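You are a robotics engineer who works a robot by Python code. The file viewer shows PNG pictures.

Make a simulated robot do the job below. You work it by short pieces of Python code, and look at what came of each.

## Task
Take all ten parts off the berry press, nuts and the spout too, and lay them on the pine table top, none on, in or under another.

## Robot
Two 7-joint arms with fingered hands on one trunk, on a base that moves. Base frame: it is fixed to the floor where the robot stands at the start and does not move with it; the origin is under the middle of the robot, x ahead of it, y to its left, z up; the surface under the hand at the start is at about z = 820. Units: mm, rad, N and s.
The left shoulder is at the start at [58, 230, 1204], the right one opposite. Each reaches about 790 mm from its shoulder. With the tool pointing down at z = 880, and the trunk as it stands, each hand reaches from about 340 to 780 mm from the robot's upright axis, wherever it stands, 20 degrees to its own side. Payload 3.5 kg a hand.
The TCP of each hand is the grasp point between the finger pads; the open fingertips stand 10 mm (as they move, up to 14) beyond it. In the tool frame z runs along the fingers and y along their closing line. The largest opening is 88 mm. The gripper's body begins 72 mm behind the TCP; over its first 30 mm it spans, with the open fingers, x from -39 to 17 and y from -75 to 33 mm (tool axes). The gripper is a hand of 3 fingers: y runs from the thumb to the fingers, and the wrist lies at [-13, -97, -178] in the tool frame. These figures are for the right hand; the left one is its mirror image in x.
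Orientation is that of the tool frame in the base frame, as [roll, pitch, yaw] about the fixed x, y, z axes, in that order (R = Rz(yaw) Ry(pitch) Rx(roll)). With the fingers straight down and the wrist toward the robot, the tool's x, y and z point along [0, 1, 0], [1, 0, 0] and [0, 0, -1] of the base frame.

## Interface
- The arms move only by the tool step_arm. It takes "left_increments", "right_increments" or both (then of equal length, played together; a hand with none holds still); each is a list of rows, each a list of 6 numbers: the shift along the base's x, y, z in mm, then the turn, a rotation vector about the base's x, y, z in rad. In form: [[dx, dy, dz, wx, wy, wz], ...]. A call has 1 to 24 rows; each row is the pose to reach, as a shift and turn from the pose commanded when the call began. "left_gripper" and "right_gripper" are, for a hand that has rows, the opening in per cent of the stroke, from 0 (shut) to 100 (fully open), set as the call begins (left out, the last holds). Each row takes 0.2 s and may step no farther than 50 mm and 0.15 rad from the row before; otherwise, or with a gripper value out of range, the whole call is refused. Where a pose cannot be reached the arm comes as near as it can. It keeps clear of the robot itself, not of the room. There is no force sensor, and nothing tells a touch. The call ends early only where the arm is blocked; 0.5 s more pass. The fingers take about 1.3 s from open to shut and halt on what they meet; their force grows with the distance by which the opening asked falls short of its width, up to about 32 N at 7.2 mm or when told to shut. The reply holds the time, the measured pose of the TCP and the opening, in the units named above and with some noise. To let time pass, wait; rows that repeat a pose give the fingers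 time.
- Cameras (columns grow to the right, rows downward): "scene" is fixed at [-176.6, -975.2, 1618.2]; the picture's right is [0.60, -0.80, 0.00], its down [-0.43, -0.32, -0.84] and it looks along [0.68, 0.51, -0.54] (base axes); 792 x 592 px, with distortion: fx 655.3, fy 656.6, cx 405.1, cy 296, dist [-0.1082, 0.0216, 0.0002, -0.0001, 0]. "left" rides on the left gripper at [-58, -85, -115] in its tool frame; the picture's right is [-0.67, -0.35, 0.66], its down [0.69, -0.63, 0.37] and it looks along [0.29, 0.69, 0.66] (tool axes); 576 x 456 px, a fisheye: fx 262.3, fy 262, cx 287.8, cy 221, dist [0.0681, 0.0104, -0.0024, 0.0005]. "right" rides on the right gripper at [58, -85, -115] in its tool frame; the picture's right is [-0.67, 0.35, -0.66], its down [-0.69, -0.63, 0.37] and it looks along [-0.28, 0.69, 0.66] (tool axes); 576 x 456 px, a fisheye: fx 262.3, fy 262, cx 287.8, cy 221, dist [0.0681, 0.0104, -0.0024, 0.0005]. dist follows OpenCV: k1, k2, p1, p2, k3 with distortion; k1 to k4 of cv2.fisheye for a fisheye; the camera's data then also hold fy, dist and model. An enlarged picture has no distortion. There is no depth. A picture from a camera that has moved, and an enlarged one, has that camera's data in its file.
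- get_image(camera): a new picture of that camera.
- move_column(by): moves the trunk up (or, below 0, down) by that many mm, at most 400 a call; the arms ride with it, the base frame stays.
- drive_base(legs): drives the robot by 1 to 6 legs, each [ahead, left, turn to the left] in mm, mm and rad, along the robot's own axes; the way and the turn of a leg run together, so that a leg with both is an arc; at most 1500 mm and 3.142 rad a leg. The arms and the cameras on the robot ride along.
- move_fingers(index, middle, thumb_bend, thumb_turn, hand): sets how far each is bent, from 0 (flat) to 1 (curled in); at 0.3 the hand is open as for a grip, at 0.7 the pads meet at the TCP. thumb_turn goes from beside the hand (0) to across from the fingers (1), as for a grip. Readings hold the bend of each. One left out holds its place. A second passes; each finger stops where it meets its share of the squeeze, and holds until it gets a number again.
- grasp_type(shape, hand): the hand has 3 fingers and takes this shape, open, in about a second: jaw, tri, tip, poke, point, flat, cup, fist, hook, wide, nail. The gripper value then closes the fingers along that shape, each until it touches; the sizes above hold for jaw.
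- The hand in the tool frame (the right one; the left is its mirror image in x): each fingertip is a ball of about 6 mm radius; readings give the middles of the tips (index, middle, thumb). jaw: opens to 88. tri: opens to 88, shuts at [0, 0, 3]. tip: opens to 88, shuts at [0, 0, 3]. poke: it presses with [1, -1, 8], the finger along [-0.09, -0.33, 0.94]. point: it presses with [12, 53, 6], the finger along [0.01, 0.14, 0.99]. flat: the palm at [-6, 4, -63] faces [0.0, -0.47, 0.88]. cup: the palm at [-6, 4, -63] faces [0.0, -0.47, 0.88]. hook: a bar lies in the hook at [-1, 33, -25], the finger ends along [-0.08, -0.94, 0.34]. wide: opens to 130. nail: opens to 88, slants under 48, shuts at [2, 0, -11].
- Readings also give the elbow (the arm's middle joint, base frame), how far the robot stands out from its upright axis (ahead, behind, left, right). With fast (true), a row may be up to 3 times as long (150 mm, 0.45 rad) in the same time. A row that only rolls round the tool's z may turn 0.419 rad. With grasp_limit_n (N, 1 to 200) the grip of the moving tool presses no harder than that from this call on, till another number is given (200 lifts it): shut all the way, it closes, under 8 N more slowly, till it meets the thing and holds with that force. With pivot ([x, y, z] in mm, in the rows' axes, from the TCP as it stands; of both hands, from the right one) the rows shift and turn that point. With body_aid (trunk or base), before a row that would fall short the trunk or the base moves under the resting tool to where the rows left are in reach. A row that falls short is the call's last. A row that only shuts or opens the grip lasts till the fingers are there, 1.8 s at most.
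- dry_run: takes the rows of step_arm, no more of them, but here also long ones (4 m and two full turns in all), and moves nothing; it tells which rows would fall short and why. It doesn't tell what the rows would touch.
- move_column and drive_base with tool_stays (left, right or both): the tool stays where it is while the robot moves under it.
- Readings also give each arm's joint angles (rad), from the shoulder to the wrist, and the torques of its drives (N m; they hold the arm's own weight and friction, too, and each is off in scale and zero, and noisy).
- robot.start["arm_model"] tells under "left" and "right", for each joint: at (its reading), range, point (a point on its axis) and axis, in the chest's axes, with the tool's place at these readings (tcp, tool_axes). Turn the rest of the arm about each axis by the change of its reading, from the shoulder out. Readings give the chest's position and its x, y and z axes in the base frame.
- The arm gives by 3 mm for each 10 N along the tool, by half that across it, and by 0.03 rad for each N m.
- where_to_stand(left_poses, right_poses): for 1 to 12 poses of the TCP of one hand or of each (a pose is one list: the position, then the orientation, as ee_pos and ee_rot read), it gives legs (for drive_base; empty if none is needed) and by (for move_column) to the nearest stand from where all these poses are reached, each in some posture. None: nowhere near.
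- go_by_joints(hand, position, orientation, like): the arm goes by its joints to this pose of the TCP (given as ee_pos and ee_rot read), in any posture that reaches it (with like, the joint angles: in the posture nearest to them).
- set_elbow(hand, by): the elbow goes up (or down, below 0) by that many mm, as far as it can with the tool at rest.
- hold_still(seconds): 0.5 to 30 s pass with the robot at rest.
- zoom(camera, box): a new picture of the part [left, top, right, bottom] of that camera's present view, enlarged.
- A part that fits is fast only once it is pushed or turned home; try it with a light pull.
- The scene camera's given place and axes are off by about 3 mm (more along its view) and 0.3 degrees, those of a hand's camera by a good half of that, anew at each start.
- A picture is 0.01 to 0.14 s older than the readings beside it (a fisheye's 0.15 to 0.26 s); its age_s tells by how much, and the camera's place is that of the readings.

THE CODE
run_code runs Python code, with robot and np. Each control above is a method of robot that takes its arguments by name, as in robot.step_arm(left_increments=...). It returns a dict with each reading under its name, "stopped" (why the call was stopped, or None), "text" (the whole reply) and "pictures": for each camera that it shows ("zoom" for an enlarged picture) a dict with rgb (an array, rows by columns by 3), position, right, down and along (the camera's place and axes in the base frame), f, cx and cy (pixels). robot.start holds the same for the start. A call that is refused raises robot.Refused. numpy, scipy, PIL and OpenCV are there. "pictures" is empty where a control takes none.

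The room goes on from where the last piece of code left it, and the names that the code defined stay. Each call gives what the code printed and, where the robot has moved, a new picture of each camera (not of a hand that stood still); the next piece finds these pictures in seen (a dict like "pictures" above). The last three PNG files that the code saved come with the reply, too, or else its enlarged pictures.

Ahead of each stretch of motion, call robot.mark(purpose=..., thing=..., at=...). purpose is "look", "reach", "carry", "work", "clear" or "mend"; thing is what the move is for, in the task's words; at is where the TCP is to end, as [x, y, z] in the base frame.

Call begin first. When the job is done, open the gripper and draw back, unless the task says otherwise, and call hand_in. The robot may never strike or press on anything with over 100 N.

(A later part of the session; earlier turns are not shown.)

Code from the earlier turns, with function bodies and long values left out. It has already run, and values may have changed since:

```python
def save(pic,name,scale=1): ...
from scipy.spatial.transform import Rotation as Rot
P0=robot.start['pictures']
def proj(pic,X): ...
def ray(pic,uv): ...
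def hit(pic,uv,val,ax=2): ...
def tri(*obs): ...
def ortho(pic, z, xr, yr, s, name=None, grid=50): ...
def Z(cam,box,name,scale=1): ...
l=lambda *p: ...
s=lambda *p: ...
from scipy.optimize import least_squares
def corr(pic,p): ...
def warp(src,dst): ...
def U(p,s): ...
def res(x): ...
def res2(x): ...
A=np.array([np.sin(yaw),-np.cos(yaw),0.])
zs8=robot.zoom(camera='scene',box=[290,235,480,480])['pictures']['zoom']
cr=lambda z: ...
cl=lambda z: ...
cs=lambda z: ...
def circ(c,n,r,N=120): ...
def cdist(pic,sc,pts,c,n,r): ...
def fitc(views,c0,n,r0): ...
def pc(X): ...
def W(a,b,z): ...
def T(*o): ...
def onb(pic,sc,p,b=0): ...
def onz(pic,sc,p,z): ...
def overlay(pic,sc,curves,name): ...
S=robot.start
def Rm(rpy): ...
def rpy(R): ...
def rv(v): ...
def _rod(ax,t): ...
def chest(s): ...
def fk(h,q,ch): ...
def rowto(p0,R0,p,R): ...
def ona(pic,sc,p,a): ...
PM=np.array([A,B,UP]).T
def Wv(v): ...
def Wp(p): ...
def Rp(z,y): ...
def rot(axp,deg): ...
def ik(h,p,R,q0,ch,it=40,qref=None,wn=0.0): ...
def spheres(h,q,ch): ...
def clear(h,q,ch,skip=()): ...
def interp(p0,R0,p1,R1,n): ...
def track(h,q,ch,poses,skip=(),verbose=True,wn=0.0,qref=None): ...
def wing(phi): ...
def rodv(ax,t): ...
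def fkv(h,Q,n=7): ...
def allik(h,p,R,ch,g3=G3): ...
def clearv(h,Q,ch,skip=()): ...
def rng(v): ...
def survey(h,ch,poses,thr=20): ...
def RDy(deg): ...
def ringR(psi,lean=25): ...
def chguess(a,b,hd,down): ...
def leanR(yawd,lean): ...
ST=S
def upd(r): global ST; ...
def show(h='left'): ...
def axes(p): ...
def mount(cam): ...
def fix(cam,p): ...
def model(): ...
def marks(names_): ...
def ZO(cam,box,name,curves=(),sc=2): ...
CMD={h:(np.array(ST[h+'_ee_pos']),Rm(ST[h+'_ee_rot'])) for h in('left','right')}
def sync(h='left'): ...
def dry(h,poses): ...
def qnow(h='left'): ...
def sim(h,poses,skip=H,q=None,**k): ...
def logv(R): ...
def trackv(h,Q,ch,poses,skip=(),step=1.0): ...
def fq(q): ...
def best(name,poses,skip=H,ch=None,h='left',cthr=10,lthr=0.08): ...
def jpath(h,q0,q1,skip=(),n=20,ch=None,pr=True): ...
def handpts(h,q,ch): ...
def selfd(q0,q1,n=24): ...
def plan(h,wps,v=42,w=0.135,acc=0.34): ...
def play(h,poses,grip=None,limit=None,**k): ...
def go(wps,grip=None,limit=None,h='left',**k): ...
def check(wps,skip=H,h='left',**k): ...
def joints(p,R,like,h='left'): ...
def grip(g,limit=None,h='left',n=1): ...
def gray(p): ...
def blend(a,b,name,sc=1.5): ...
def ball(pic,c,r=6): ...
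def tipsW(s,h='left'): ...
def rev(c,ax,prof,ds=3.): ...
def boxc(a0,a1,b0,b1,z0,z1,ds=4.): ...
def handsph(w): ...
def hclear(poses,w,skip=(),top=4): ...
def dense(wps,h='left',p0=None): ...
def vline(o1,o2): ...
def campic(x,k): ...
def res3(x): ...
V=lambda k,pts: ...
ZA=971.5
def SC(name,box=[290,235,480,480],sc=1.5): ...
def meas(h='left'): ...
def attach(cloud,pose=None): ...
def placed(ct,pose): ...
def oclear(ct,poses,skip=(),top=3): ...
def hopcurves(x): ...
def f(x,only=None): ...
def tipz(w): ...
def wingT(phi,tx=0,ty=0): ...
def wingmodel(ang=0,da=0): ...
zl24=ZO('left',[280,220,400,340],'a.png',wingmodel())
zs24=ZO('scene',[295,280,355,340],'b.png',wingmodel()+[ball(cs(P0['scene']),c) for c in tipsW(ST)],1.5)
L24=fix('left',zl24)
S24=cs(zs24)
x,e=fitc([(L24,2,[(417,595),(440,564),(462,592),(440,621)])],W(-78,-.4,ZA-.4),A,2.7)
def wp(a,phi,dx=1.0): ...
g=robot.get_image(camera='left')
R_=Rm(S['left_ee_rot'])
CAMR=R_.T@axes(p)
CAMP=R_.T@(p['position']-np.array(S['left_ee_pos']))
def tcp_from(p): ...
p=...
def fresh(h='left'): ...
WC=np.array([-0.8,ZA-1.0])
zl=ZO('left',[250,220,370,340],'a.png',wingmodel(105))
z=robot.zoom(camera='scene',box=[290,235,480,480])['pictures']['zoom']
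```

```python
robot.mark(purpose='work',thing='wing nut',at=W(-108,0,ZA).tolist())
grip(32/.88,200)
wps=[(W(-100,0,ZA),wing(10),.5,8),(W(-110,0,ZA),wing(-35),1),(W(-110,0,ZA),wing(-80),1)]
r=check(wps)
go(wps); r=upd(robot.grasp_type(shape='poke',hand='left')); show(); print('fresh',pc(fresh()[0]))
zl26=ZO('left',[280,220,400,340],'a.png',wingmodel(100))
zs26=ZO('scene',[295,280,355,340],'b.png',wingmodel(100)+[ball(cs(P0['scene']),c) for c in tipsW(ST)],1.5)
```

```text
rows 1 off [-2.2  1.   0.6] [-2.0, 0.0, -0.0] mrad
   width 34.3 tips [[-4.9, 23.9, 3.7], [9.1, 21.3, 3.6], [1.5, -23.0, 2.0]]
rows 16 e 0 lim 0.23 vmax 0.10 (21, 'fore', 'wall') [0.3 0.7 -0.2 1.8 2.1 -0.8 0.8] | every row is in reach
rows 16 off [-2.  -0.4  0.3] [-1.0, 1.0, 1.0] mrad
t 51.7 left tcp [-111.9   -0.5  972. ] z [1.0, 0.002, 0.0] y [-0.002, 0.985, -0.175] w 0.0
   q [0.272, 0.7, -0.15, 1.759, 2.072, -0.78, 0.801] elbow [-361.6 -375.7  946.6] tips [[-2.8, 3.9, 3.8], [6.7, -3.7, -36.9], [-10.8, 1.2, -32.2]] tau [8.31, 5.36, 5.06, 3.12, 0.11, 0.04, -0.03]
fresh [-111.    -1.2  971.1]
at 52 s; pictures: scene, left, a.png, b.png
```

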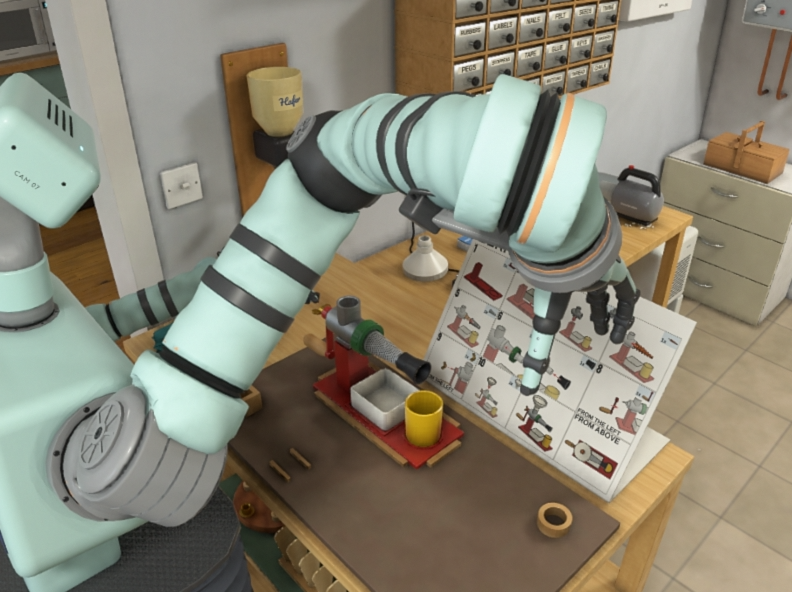

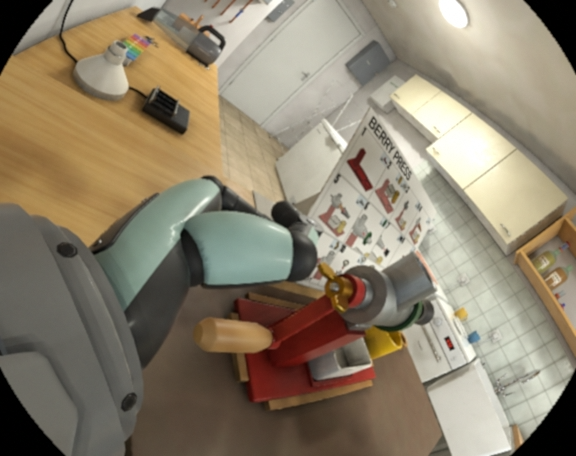

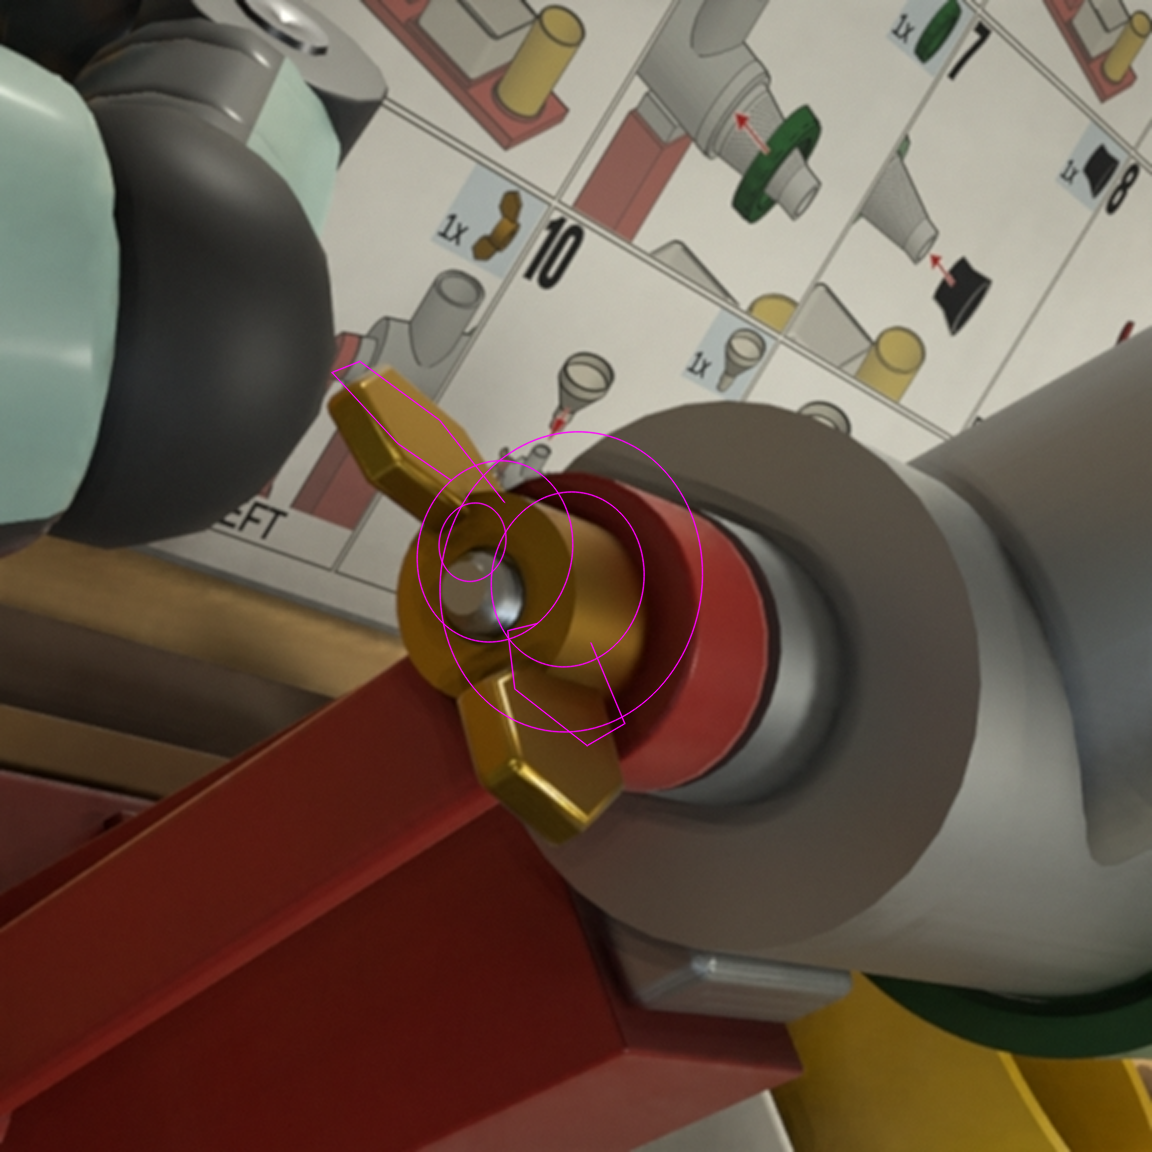

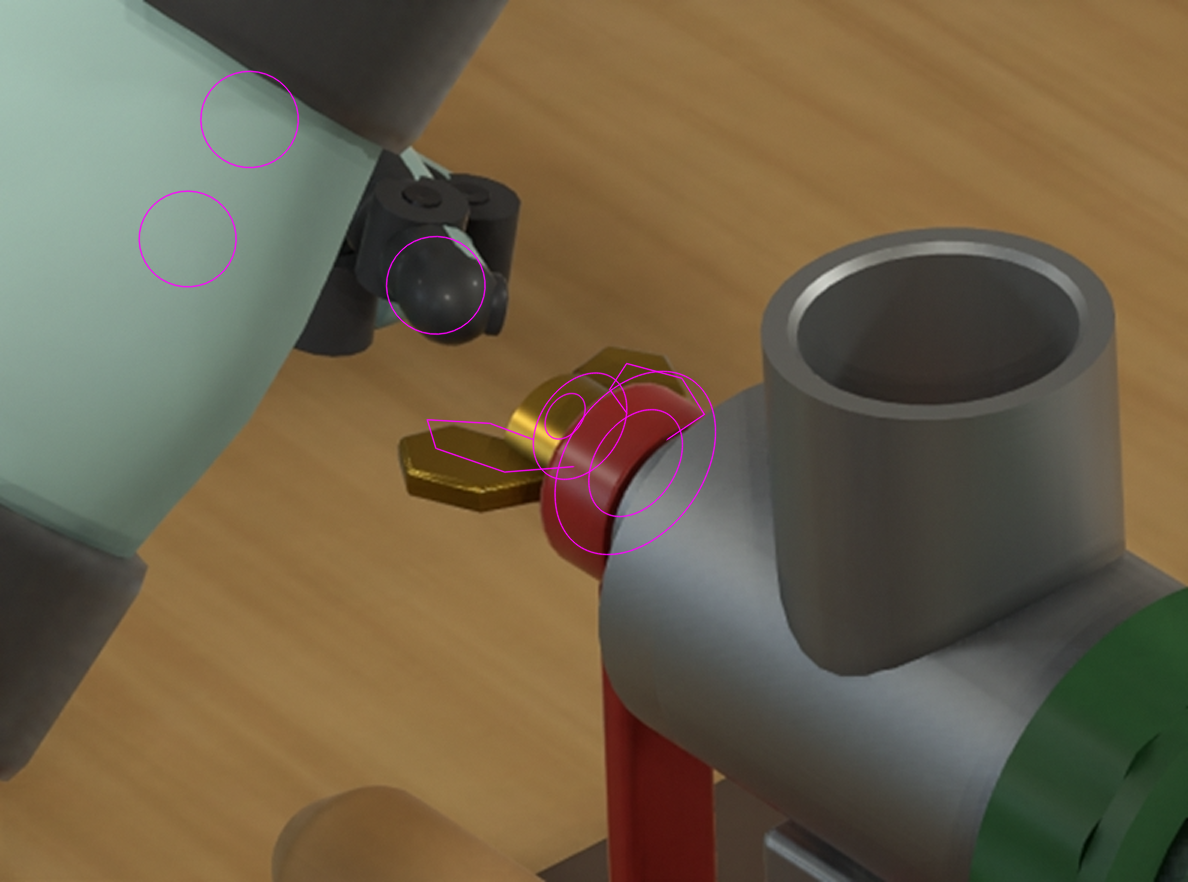

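```python
L26=fix('left',zl26); S26=cs(zs26)
x,e=fitc([(L26,2,[(397,600),(420,535),(500,491),(575,590),(545,670),(440,690)]),(S26,1.5,[(506,432),(522,395),(565,374)])],W(-75,-2,ZA),A,8); print('hub end',pc(x),x[3],e)
NC=pc(x)[1:]
TIP=np.array([-2.6,3.6,4.0]); RP=wing(-80)
def fing(a,ang,r_=16): return (W(a,NC[0]+r_*np.sin(np.radians(ang)),NC[1]+r_*np.cos(np.radians(ang)))-RP@TIP,RP)
def spin(ang0,ang1,a0,a1,step=24,r_=16):
    n=int(np.ceil((ang1-ang0)/step))+1; s_=np.r_[0.5,np.ones(n-2),0.5]; u=np.cumsum(s_)/s_.sum()
    return [fing(a0+(a1-a0)*t,ang0+(ang1-ang0)*t,r_) for t in u]
robot.mark(purpose='work',thing='wing nut',at=fing(-82,55)[0].tolist())
ps=plan('left',[(*fing(-97,30),.5,6),(*fing(-80,30),.3)])+spin(30,415,-80,-82)
play('left',ps); show(); print('fresh',pc(fresh()[0]))
zl27=ZO('left',[250,220,370,340],'a.png')
zs27=ZO('scene',[295,280,355,340],'b.png',(),1.5); blend(zs26,zs27,'c.png')
```

```text
hub end [-75.7  -3.4 970.4] 7.9544926391458395 0.6014332817939361
rows 21 off [-0.9 -0.4  0.1] [-1.0, -0.0, 0.0] mrad
t 56.4 left tcp [-86.9   5.3 977.8] z [1.0, 0.0, 0.0] y [-0.0, 0.985, -0.175] w 0.0
   q [0.318, 0.698, -0.211, 1.778, 1.986, -0.714, 0.86] elbow [-356.1 -361.5  947.2] tips [[-2.5, -2.0, 2.1], [7.9, -2.7, -39.8], [-4.8, -2.4, -34.4]] tau [8.09, 5.37, 4.57, 2.5, -0.15, 0.13, 0.0]
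fresh [-87.9   6.  979.5]
at 56 s; pictures: scene, left, a.png, b.png, c.png
```

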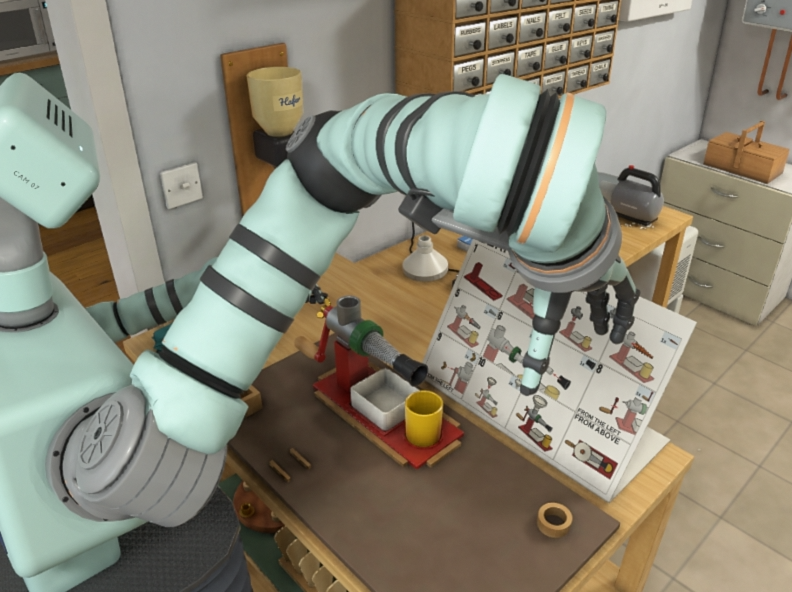

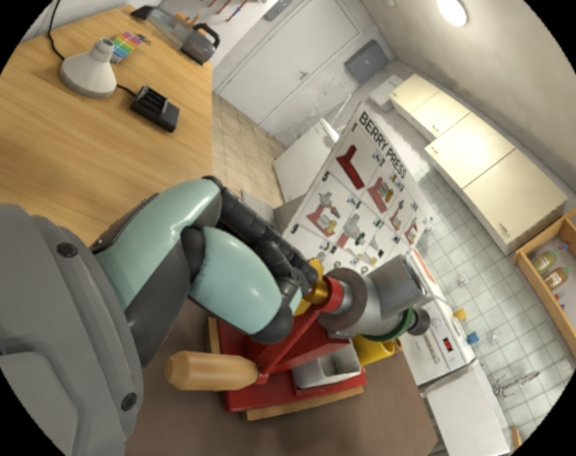

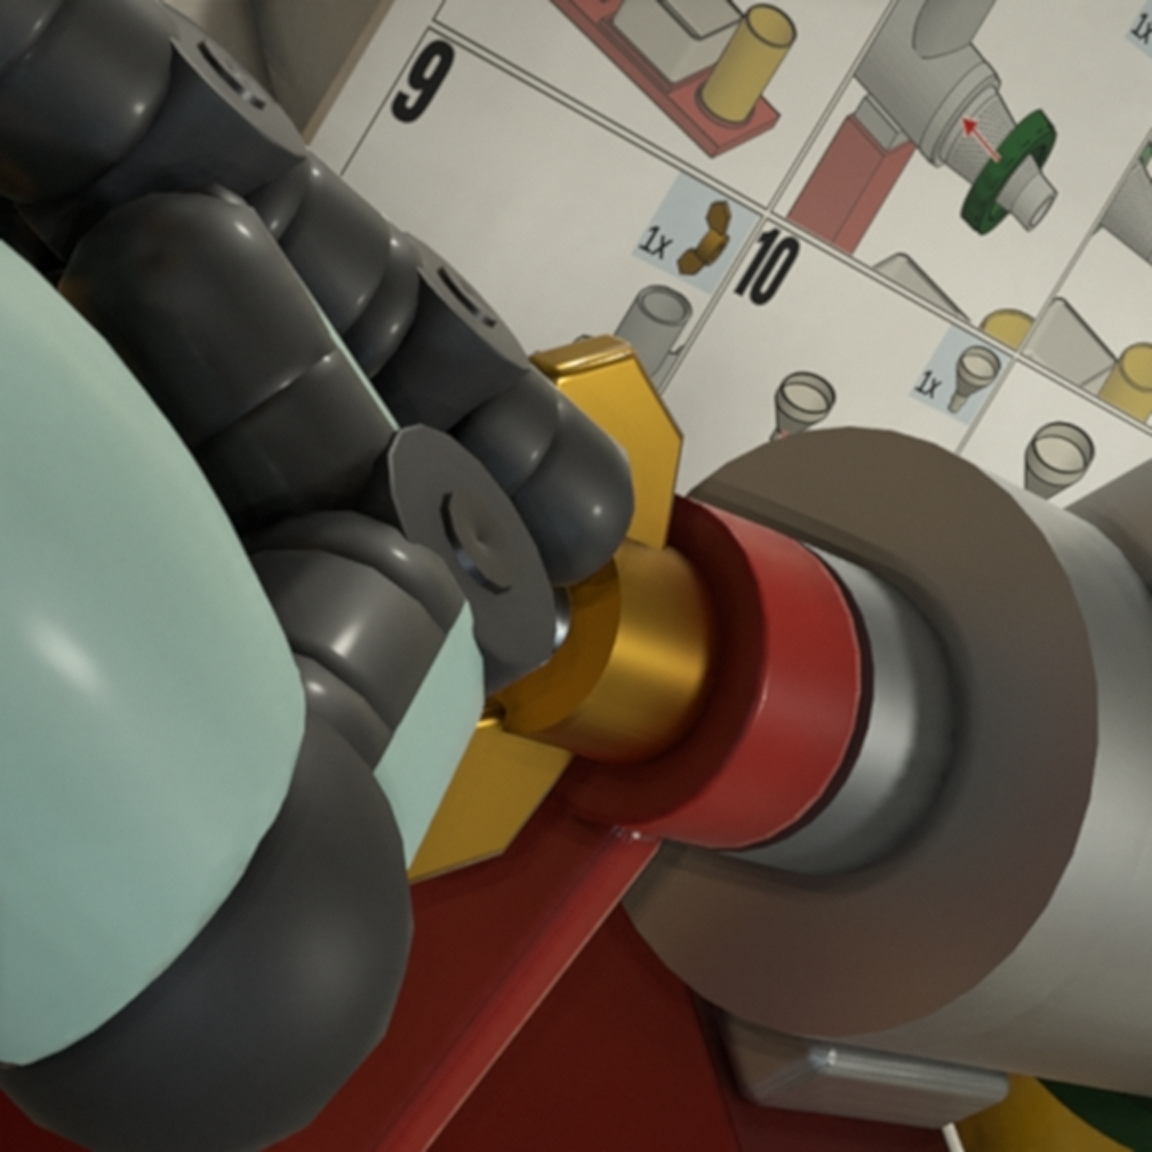

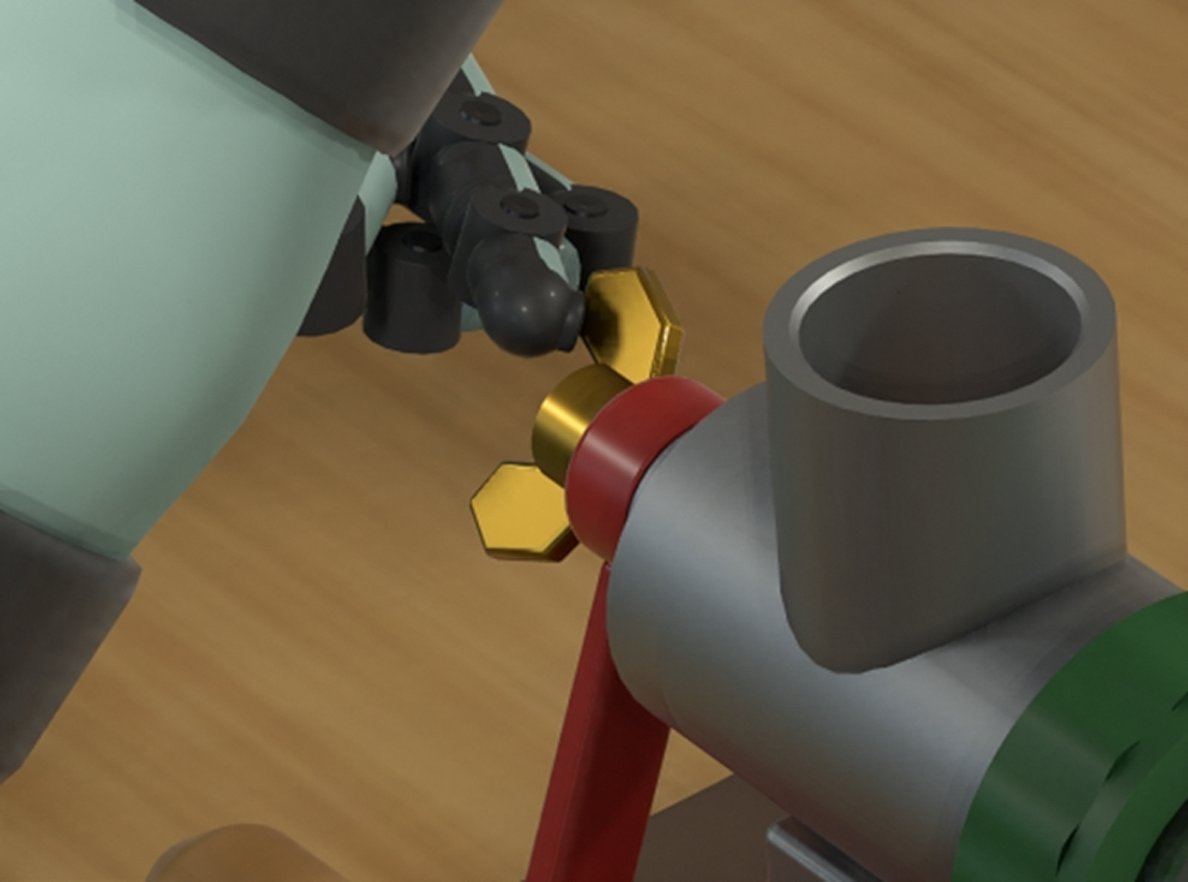

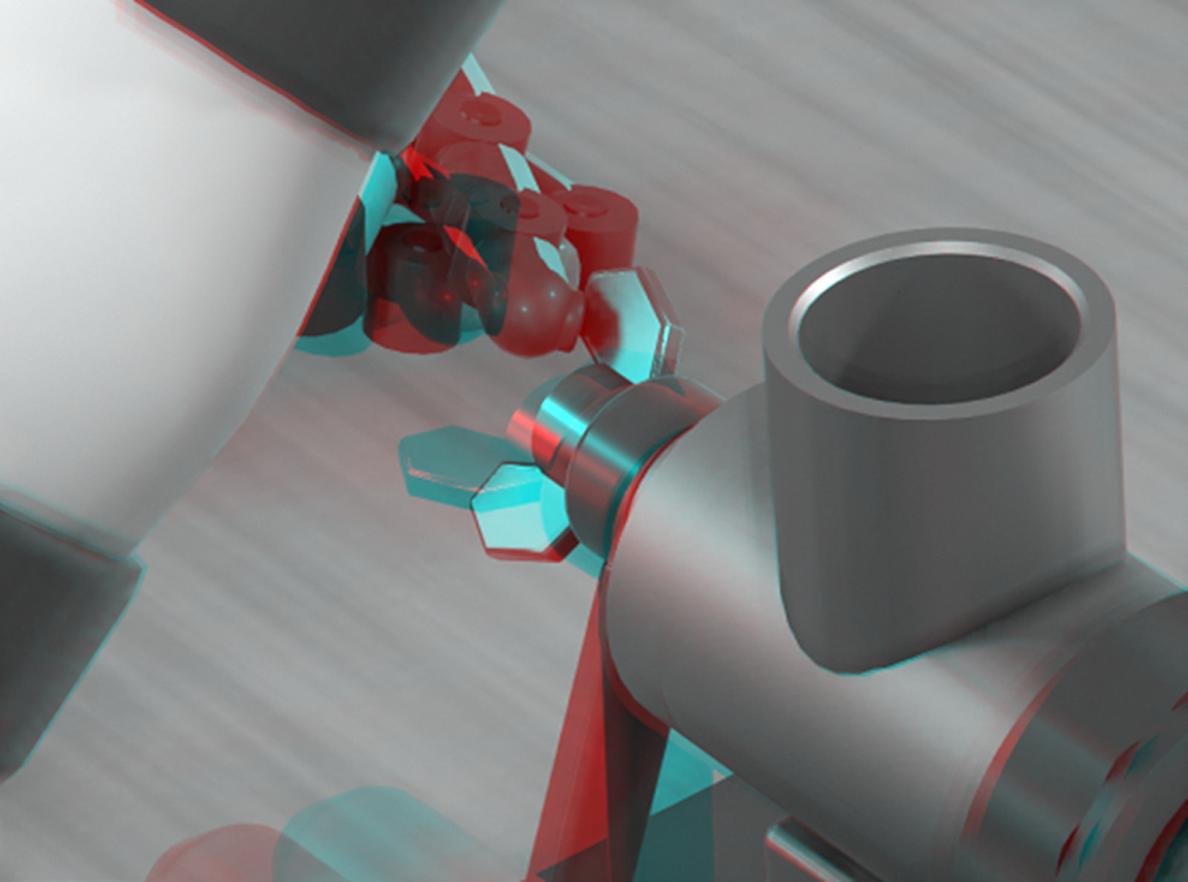

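```python
L27=fix('left',zl27); S27=cs(zs27)
def fitr(views,c0,n,r_):
    s_=least_squares(lambda x:np.concatenate([cdist(p,sc,pts,x,n,r_) for p,sc,pts in views]),c0); return pc(s_.x),round(np.abs(s_.fun).max(),2)
print('now  nut end',fitr([(L27,2,[(614,560),(620,610),(595,680),(550,722),(510,730)]),(S27,1.5,[(531,432),(545,395),(595,363),(540,470)])],W(-76,0,ZA),A,7.8))
print('now  nut base',fitr([(L27,2,[(670,550),(708,600),(712,660),(680,730),(620,762)])],W(-64,0,ZA),A,7.8))
print('now  crank face',fitr([(L27,2,[(690,505),(745,560),(767,660),(740,755),(660,822)]),(S27,1.5,[(565,490),(585,425),(660,377),(590,548)])],W(-63,0,ZA),A,11.7))
print('now  body back',fitr([(L27,2,[(850,427),(1000,490),(1097,720),(1020,945),(820,1035),(660,950)]),(S27,1.5,[(607,590),(640,490),(720,405),(630,680)])],W(-37,0,ZA),A,23.5))
print('then nut end',fitr([(L26,2,[(397,600),(420,535),(500,491),(575,590),(545,670),(440,690)]),(S26,1.5,[(506,432),(522,395),(565,374)])],W(-76,0,ZA),A,7.8))
print('then crank face',fitr([(L26,2,[(570,473),(650,505),(693,600),(670,700),(620,755)]),(S26,1.5,[(540,505),(560,440),(640,383),(570,562)])],W(-63,0,ZA),A,11.7))
print('start nut end',fitr([(L24,2,[(376,600),(398,535),(470,502),(537,615),(500,690)]),(S24,1.5,[(520,445),(530,410),(555,385)])],W(-76,0,ZA),A,7.8))
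print('start crank face',fitr([(L24,2,[(660,545),(680,640),(640,735),(560,785)]),(S24,1.5,[(555,495),(575,430),(655,375),(580,553)])],W(-63,0,ZA),A,11.7))
zl=ZO('left',[290,255,350,315],'a.png')
zr=Z('right',[25,50,65,90],'b.png',2)
```

```text
now  nut end (array([-75.4,   1.8, 971.1]), np.float64(0.46))
now  nut base (array([-65.9,   0.8, 972.2]), np.float64(0.05))
now  crank face (array([-63. ,   1.1, 970.9]), np.float64(0.28))
now  body back (array([-38.2,   0.9, 971.5]), np.float64(0.56))
then nut end (array([-75.8,  -3.5, 970.5]), np.float64(0.63))
then crank face (array([-63.5,  -2.7, 970.3]), np.float64(0.66))
start nut end (array([-74.8,  -0.7, 970.7]), np.float64(0.37))
start crank face (array([-62.4,  -1.1, 971.5]), np.float64(0.41))
at 56 s; pictures: a.png, b.png
```

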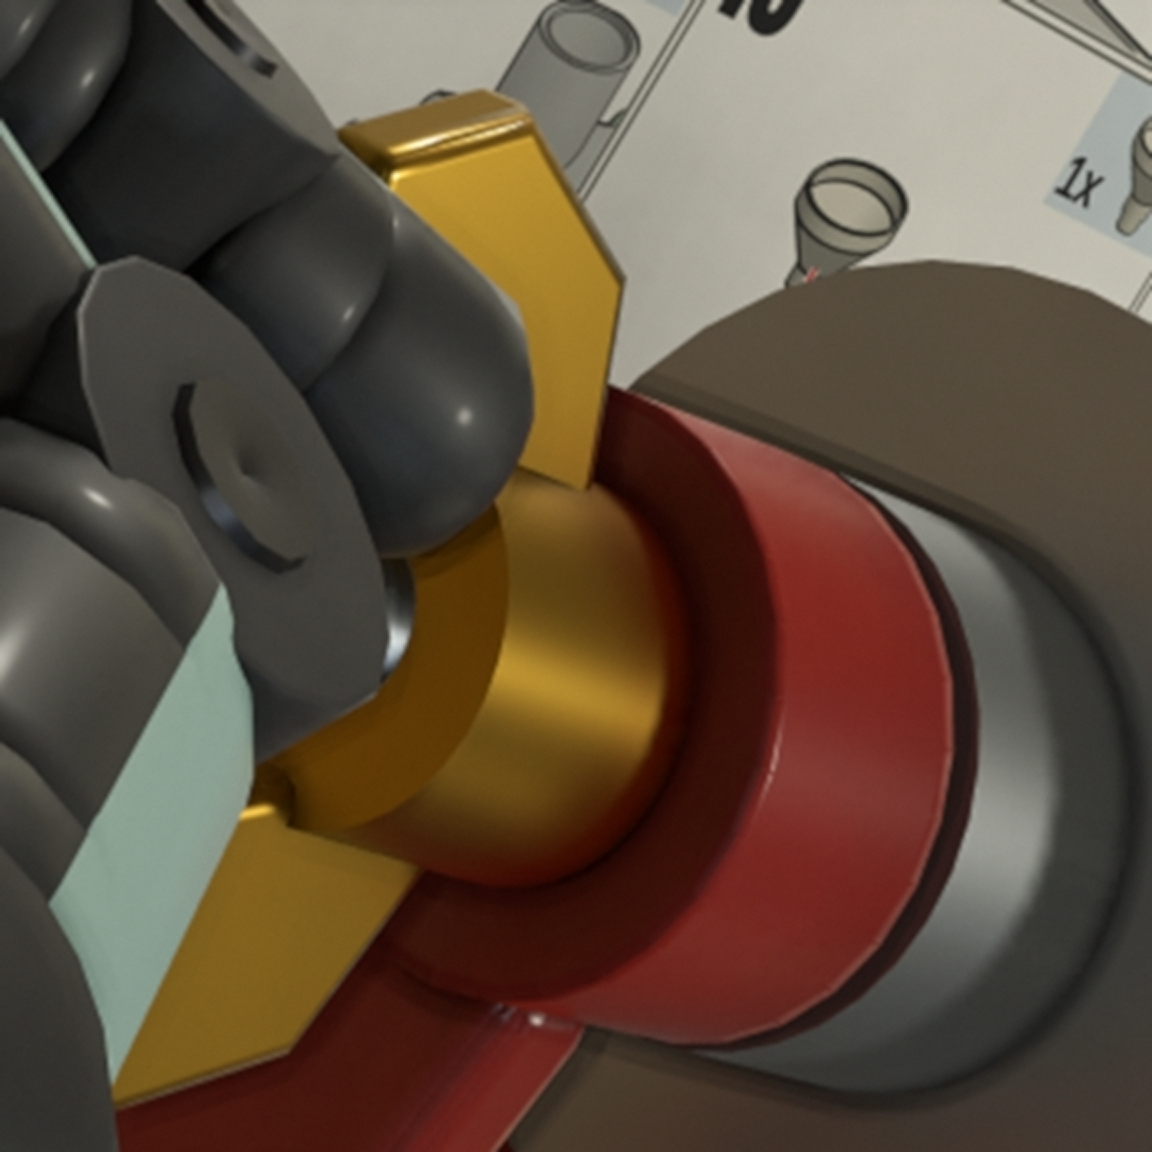

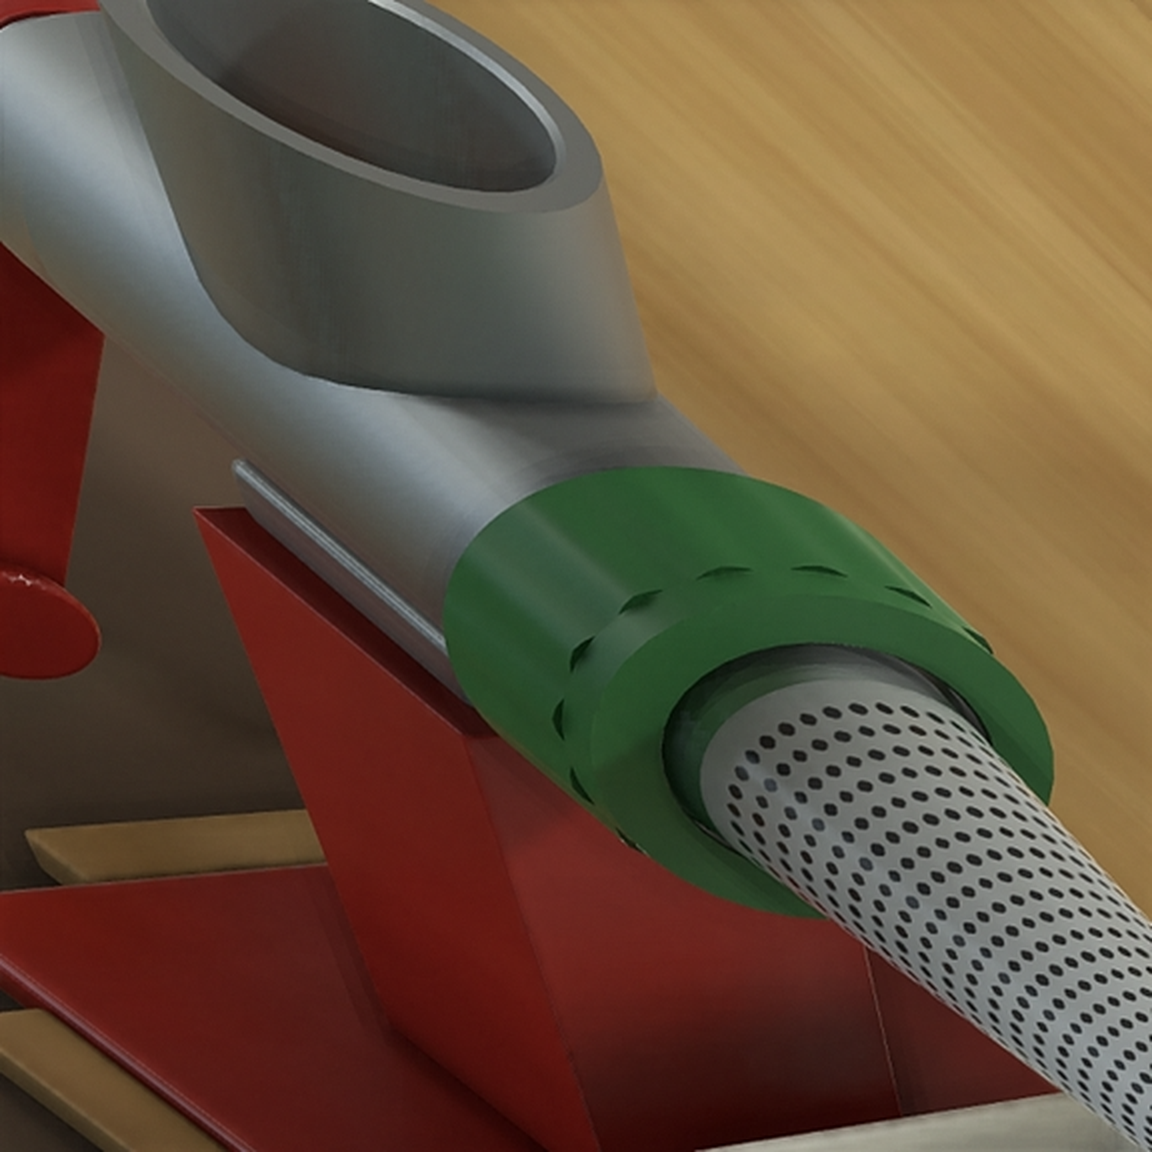

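```python
robot.mark(purpose='clear',thing='wing nut',at=W(-110,0,ZA).tolist())
go([(*fing(-84,25),.3,4),(*fing(-98,25),.5,6),(W(-110,0,ZA),RP,.6)]); show(); print('fresh',pc(fresh()[0]))
zl28=ZO('left',[310,260,370,320],'a.png')
zl29=ZO('left',[280,220,400,340],'b.png')
zs28=ZO('scene',[295,280,355,340],'c.png',(),1.5)
```

```text
rows 3 off [-2.4 -0.6  0.6] [-1.0, -0.0, 2.0] mrad
t 57.5 left tcp [-112.4   -0.6  972.1] z [1.0, 0.002, 0.0] y [-0.002, 0.985, -0.175] w 0.0
   q [0.271, 0.707, -0.155, 1.761, 2.079, -0.773, 0.794] elbow [-363.8 -374.9  944.1] tips [[-2.5, -2.0, 2.1], [7.9, -2.7, -39.8], [-4.8, -2.4, -34.4]] tau [8.14, 5.14, 4.79, 3.25, 0.02, 0.14, 0.04]
fresh [-111.4   -0.8  971.9]
at 58 s; pictures: scene, left, a.png, b.png, c.png
```

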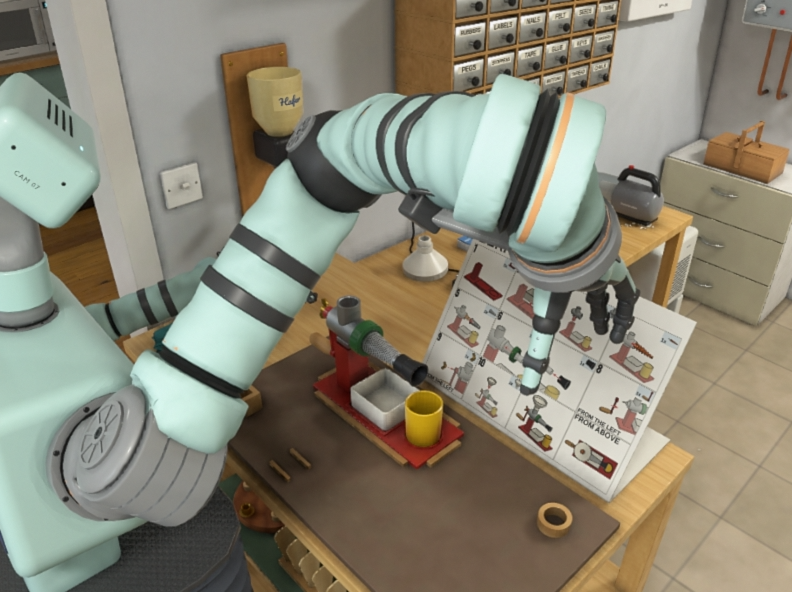

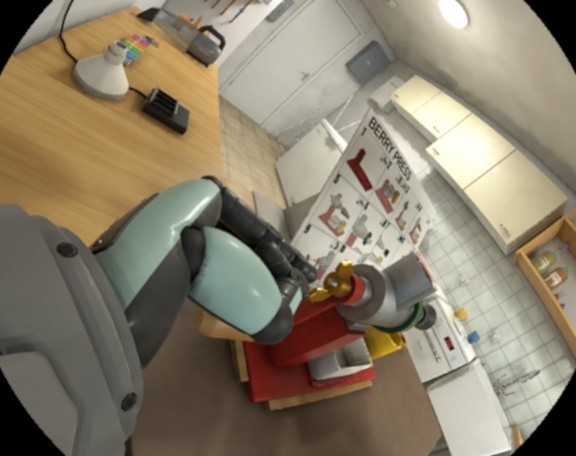

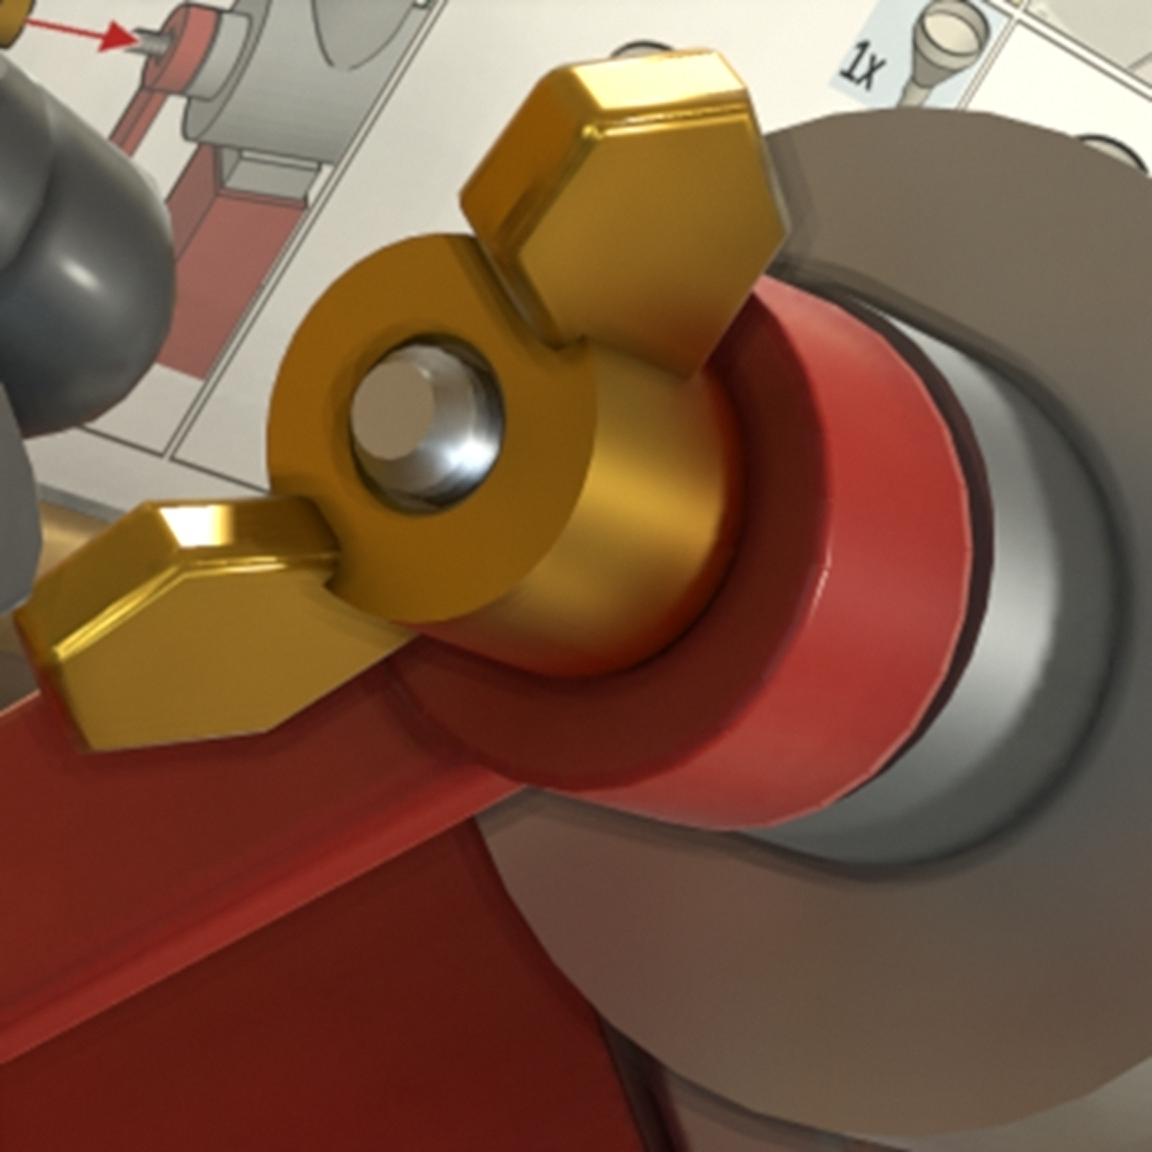

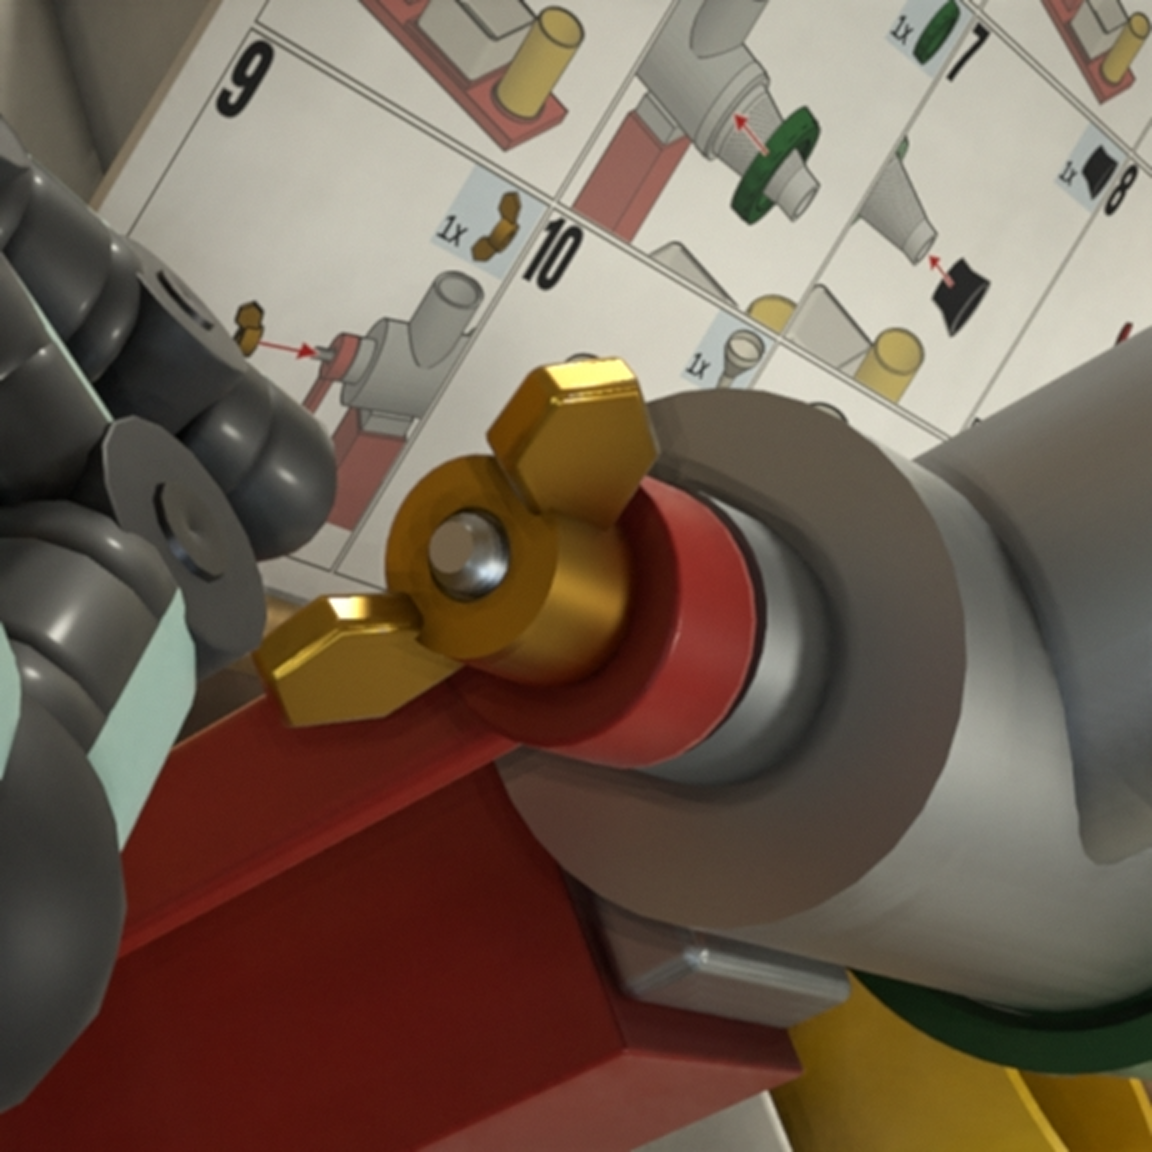

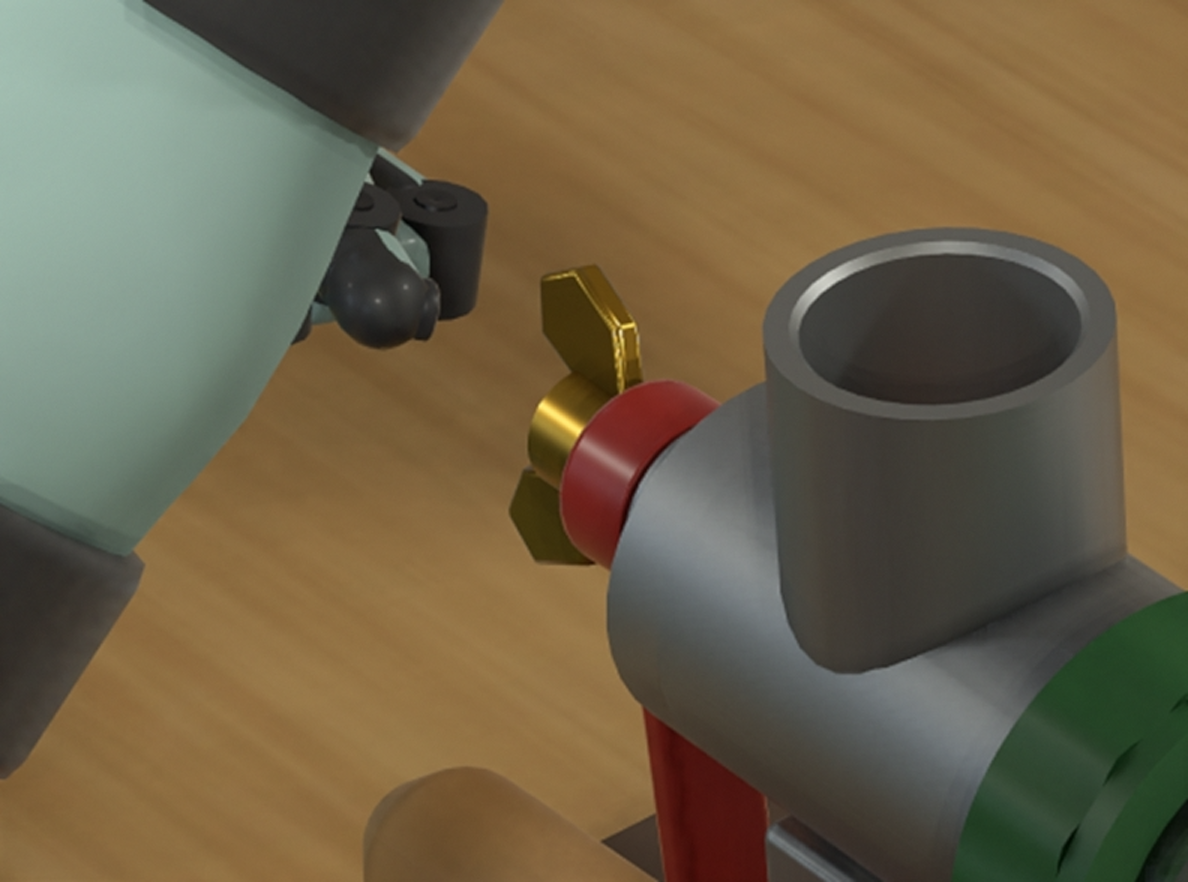

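```python
L29=fix('left',zl29); S28=cs(zs28)
c,e=fitr([(L29,2,[(386,565),(410,490),(485,455),(558,550),(530,630),(460,659)]),(S28,1.5,[(528,440),(542,400),(575,373),(536,475)])],W(-76,0,ZA),A,7.8); print(c,e)
WC=c[1:]; 
robot.mark(purpose='reach',thing='wing nut',at=wp(-75.5,-73)[0].tolist())
r=upd(robot.grasp_type(shape='jaw',hand='left'))
go([(*wp(-92,-73),.35,6),(*wp(-74.5,-73),.25)],grip=30/.88,limit=200); show(); print('fresh',pc(fresh()[0]))
grip(0,14); print('fresh',pc(fresh()[0]))
zs30=ZO('scene',[295,280,355,340],'a.png',(),1.5)
robot.mark(purpose='work',thing='wing nut',at=wp(-80,-73)[0].tolist())
go([(*wp(-79.5,-73),.06)]); show(); print('fresh',pc(fresh()[0]))
zl=ZO('left',[250,220,370,340],'b.png')
zs=ZO('scene',[295,280,355,340],'c.png',(),1.5)
```

```text
[-75.    0.6 970.5] 0.2
rows 5 off [-1.4 -0.6  0.1] [2.0, 0.0, 1.0] mrad
t 60.3 left tcp [-75.9   0.2 971.6] z [1.0, 0.001, -0.0] y [-0.001, 0.957, -0.291] w 28.8
   q [0.335, 0.756, -0.286, 1.82, 1.89, -0.668, 1.063] elbow [-368.3 -359.9  957.2] tips [[-5.5, 18.8, 2.7], [9.4, 20.8, 3.1], [-0.2, -17.7, 2.8]] tau [9.25, 5.43, 4.98, 2.73, 0.05, 0.17, 0.02]
fresh [-77.4   0.4 973.2]
rows 1 off [-1.3 -0.4  0.5] [2.0, 0.0, 1.0] mrad
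   width 9.8 tips [[-5.5, 10.6, 3.3], [10.0, 10.2, 3.5], [-0.8, -11.2, 2.2]]
fresh [-77.3   0.5 973.6]
rows 3 off [ 1.2 -1.1  0.6] [2.0, -4.0, -1.0] mrad
t 62.9 left tcp [-78.3  -0.3 972.1] z [1.0, -0.001, 0.004] y [0.002, 0.957, -0.291] w 9.7
   q [0.332, 0.757, -0.279, 1.817, 1.906, -0.675, 1.054] elbow [-369.3 -357.5  958.9] tips [[-5.5, 10.6, 3.3], [10.0, 10.2, 3.5], [0.5, -9.8, 1.9]] tau [8.91, 5.95, 6.02, 1.56, -0.15, 0.27, 0.0]
fresh [-79.   -0.8 973. ]
at 63 s; pictures: scene, left, a.png, b.png, c.png
```

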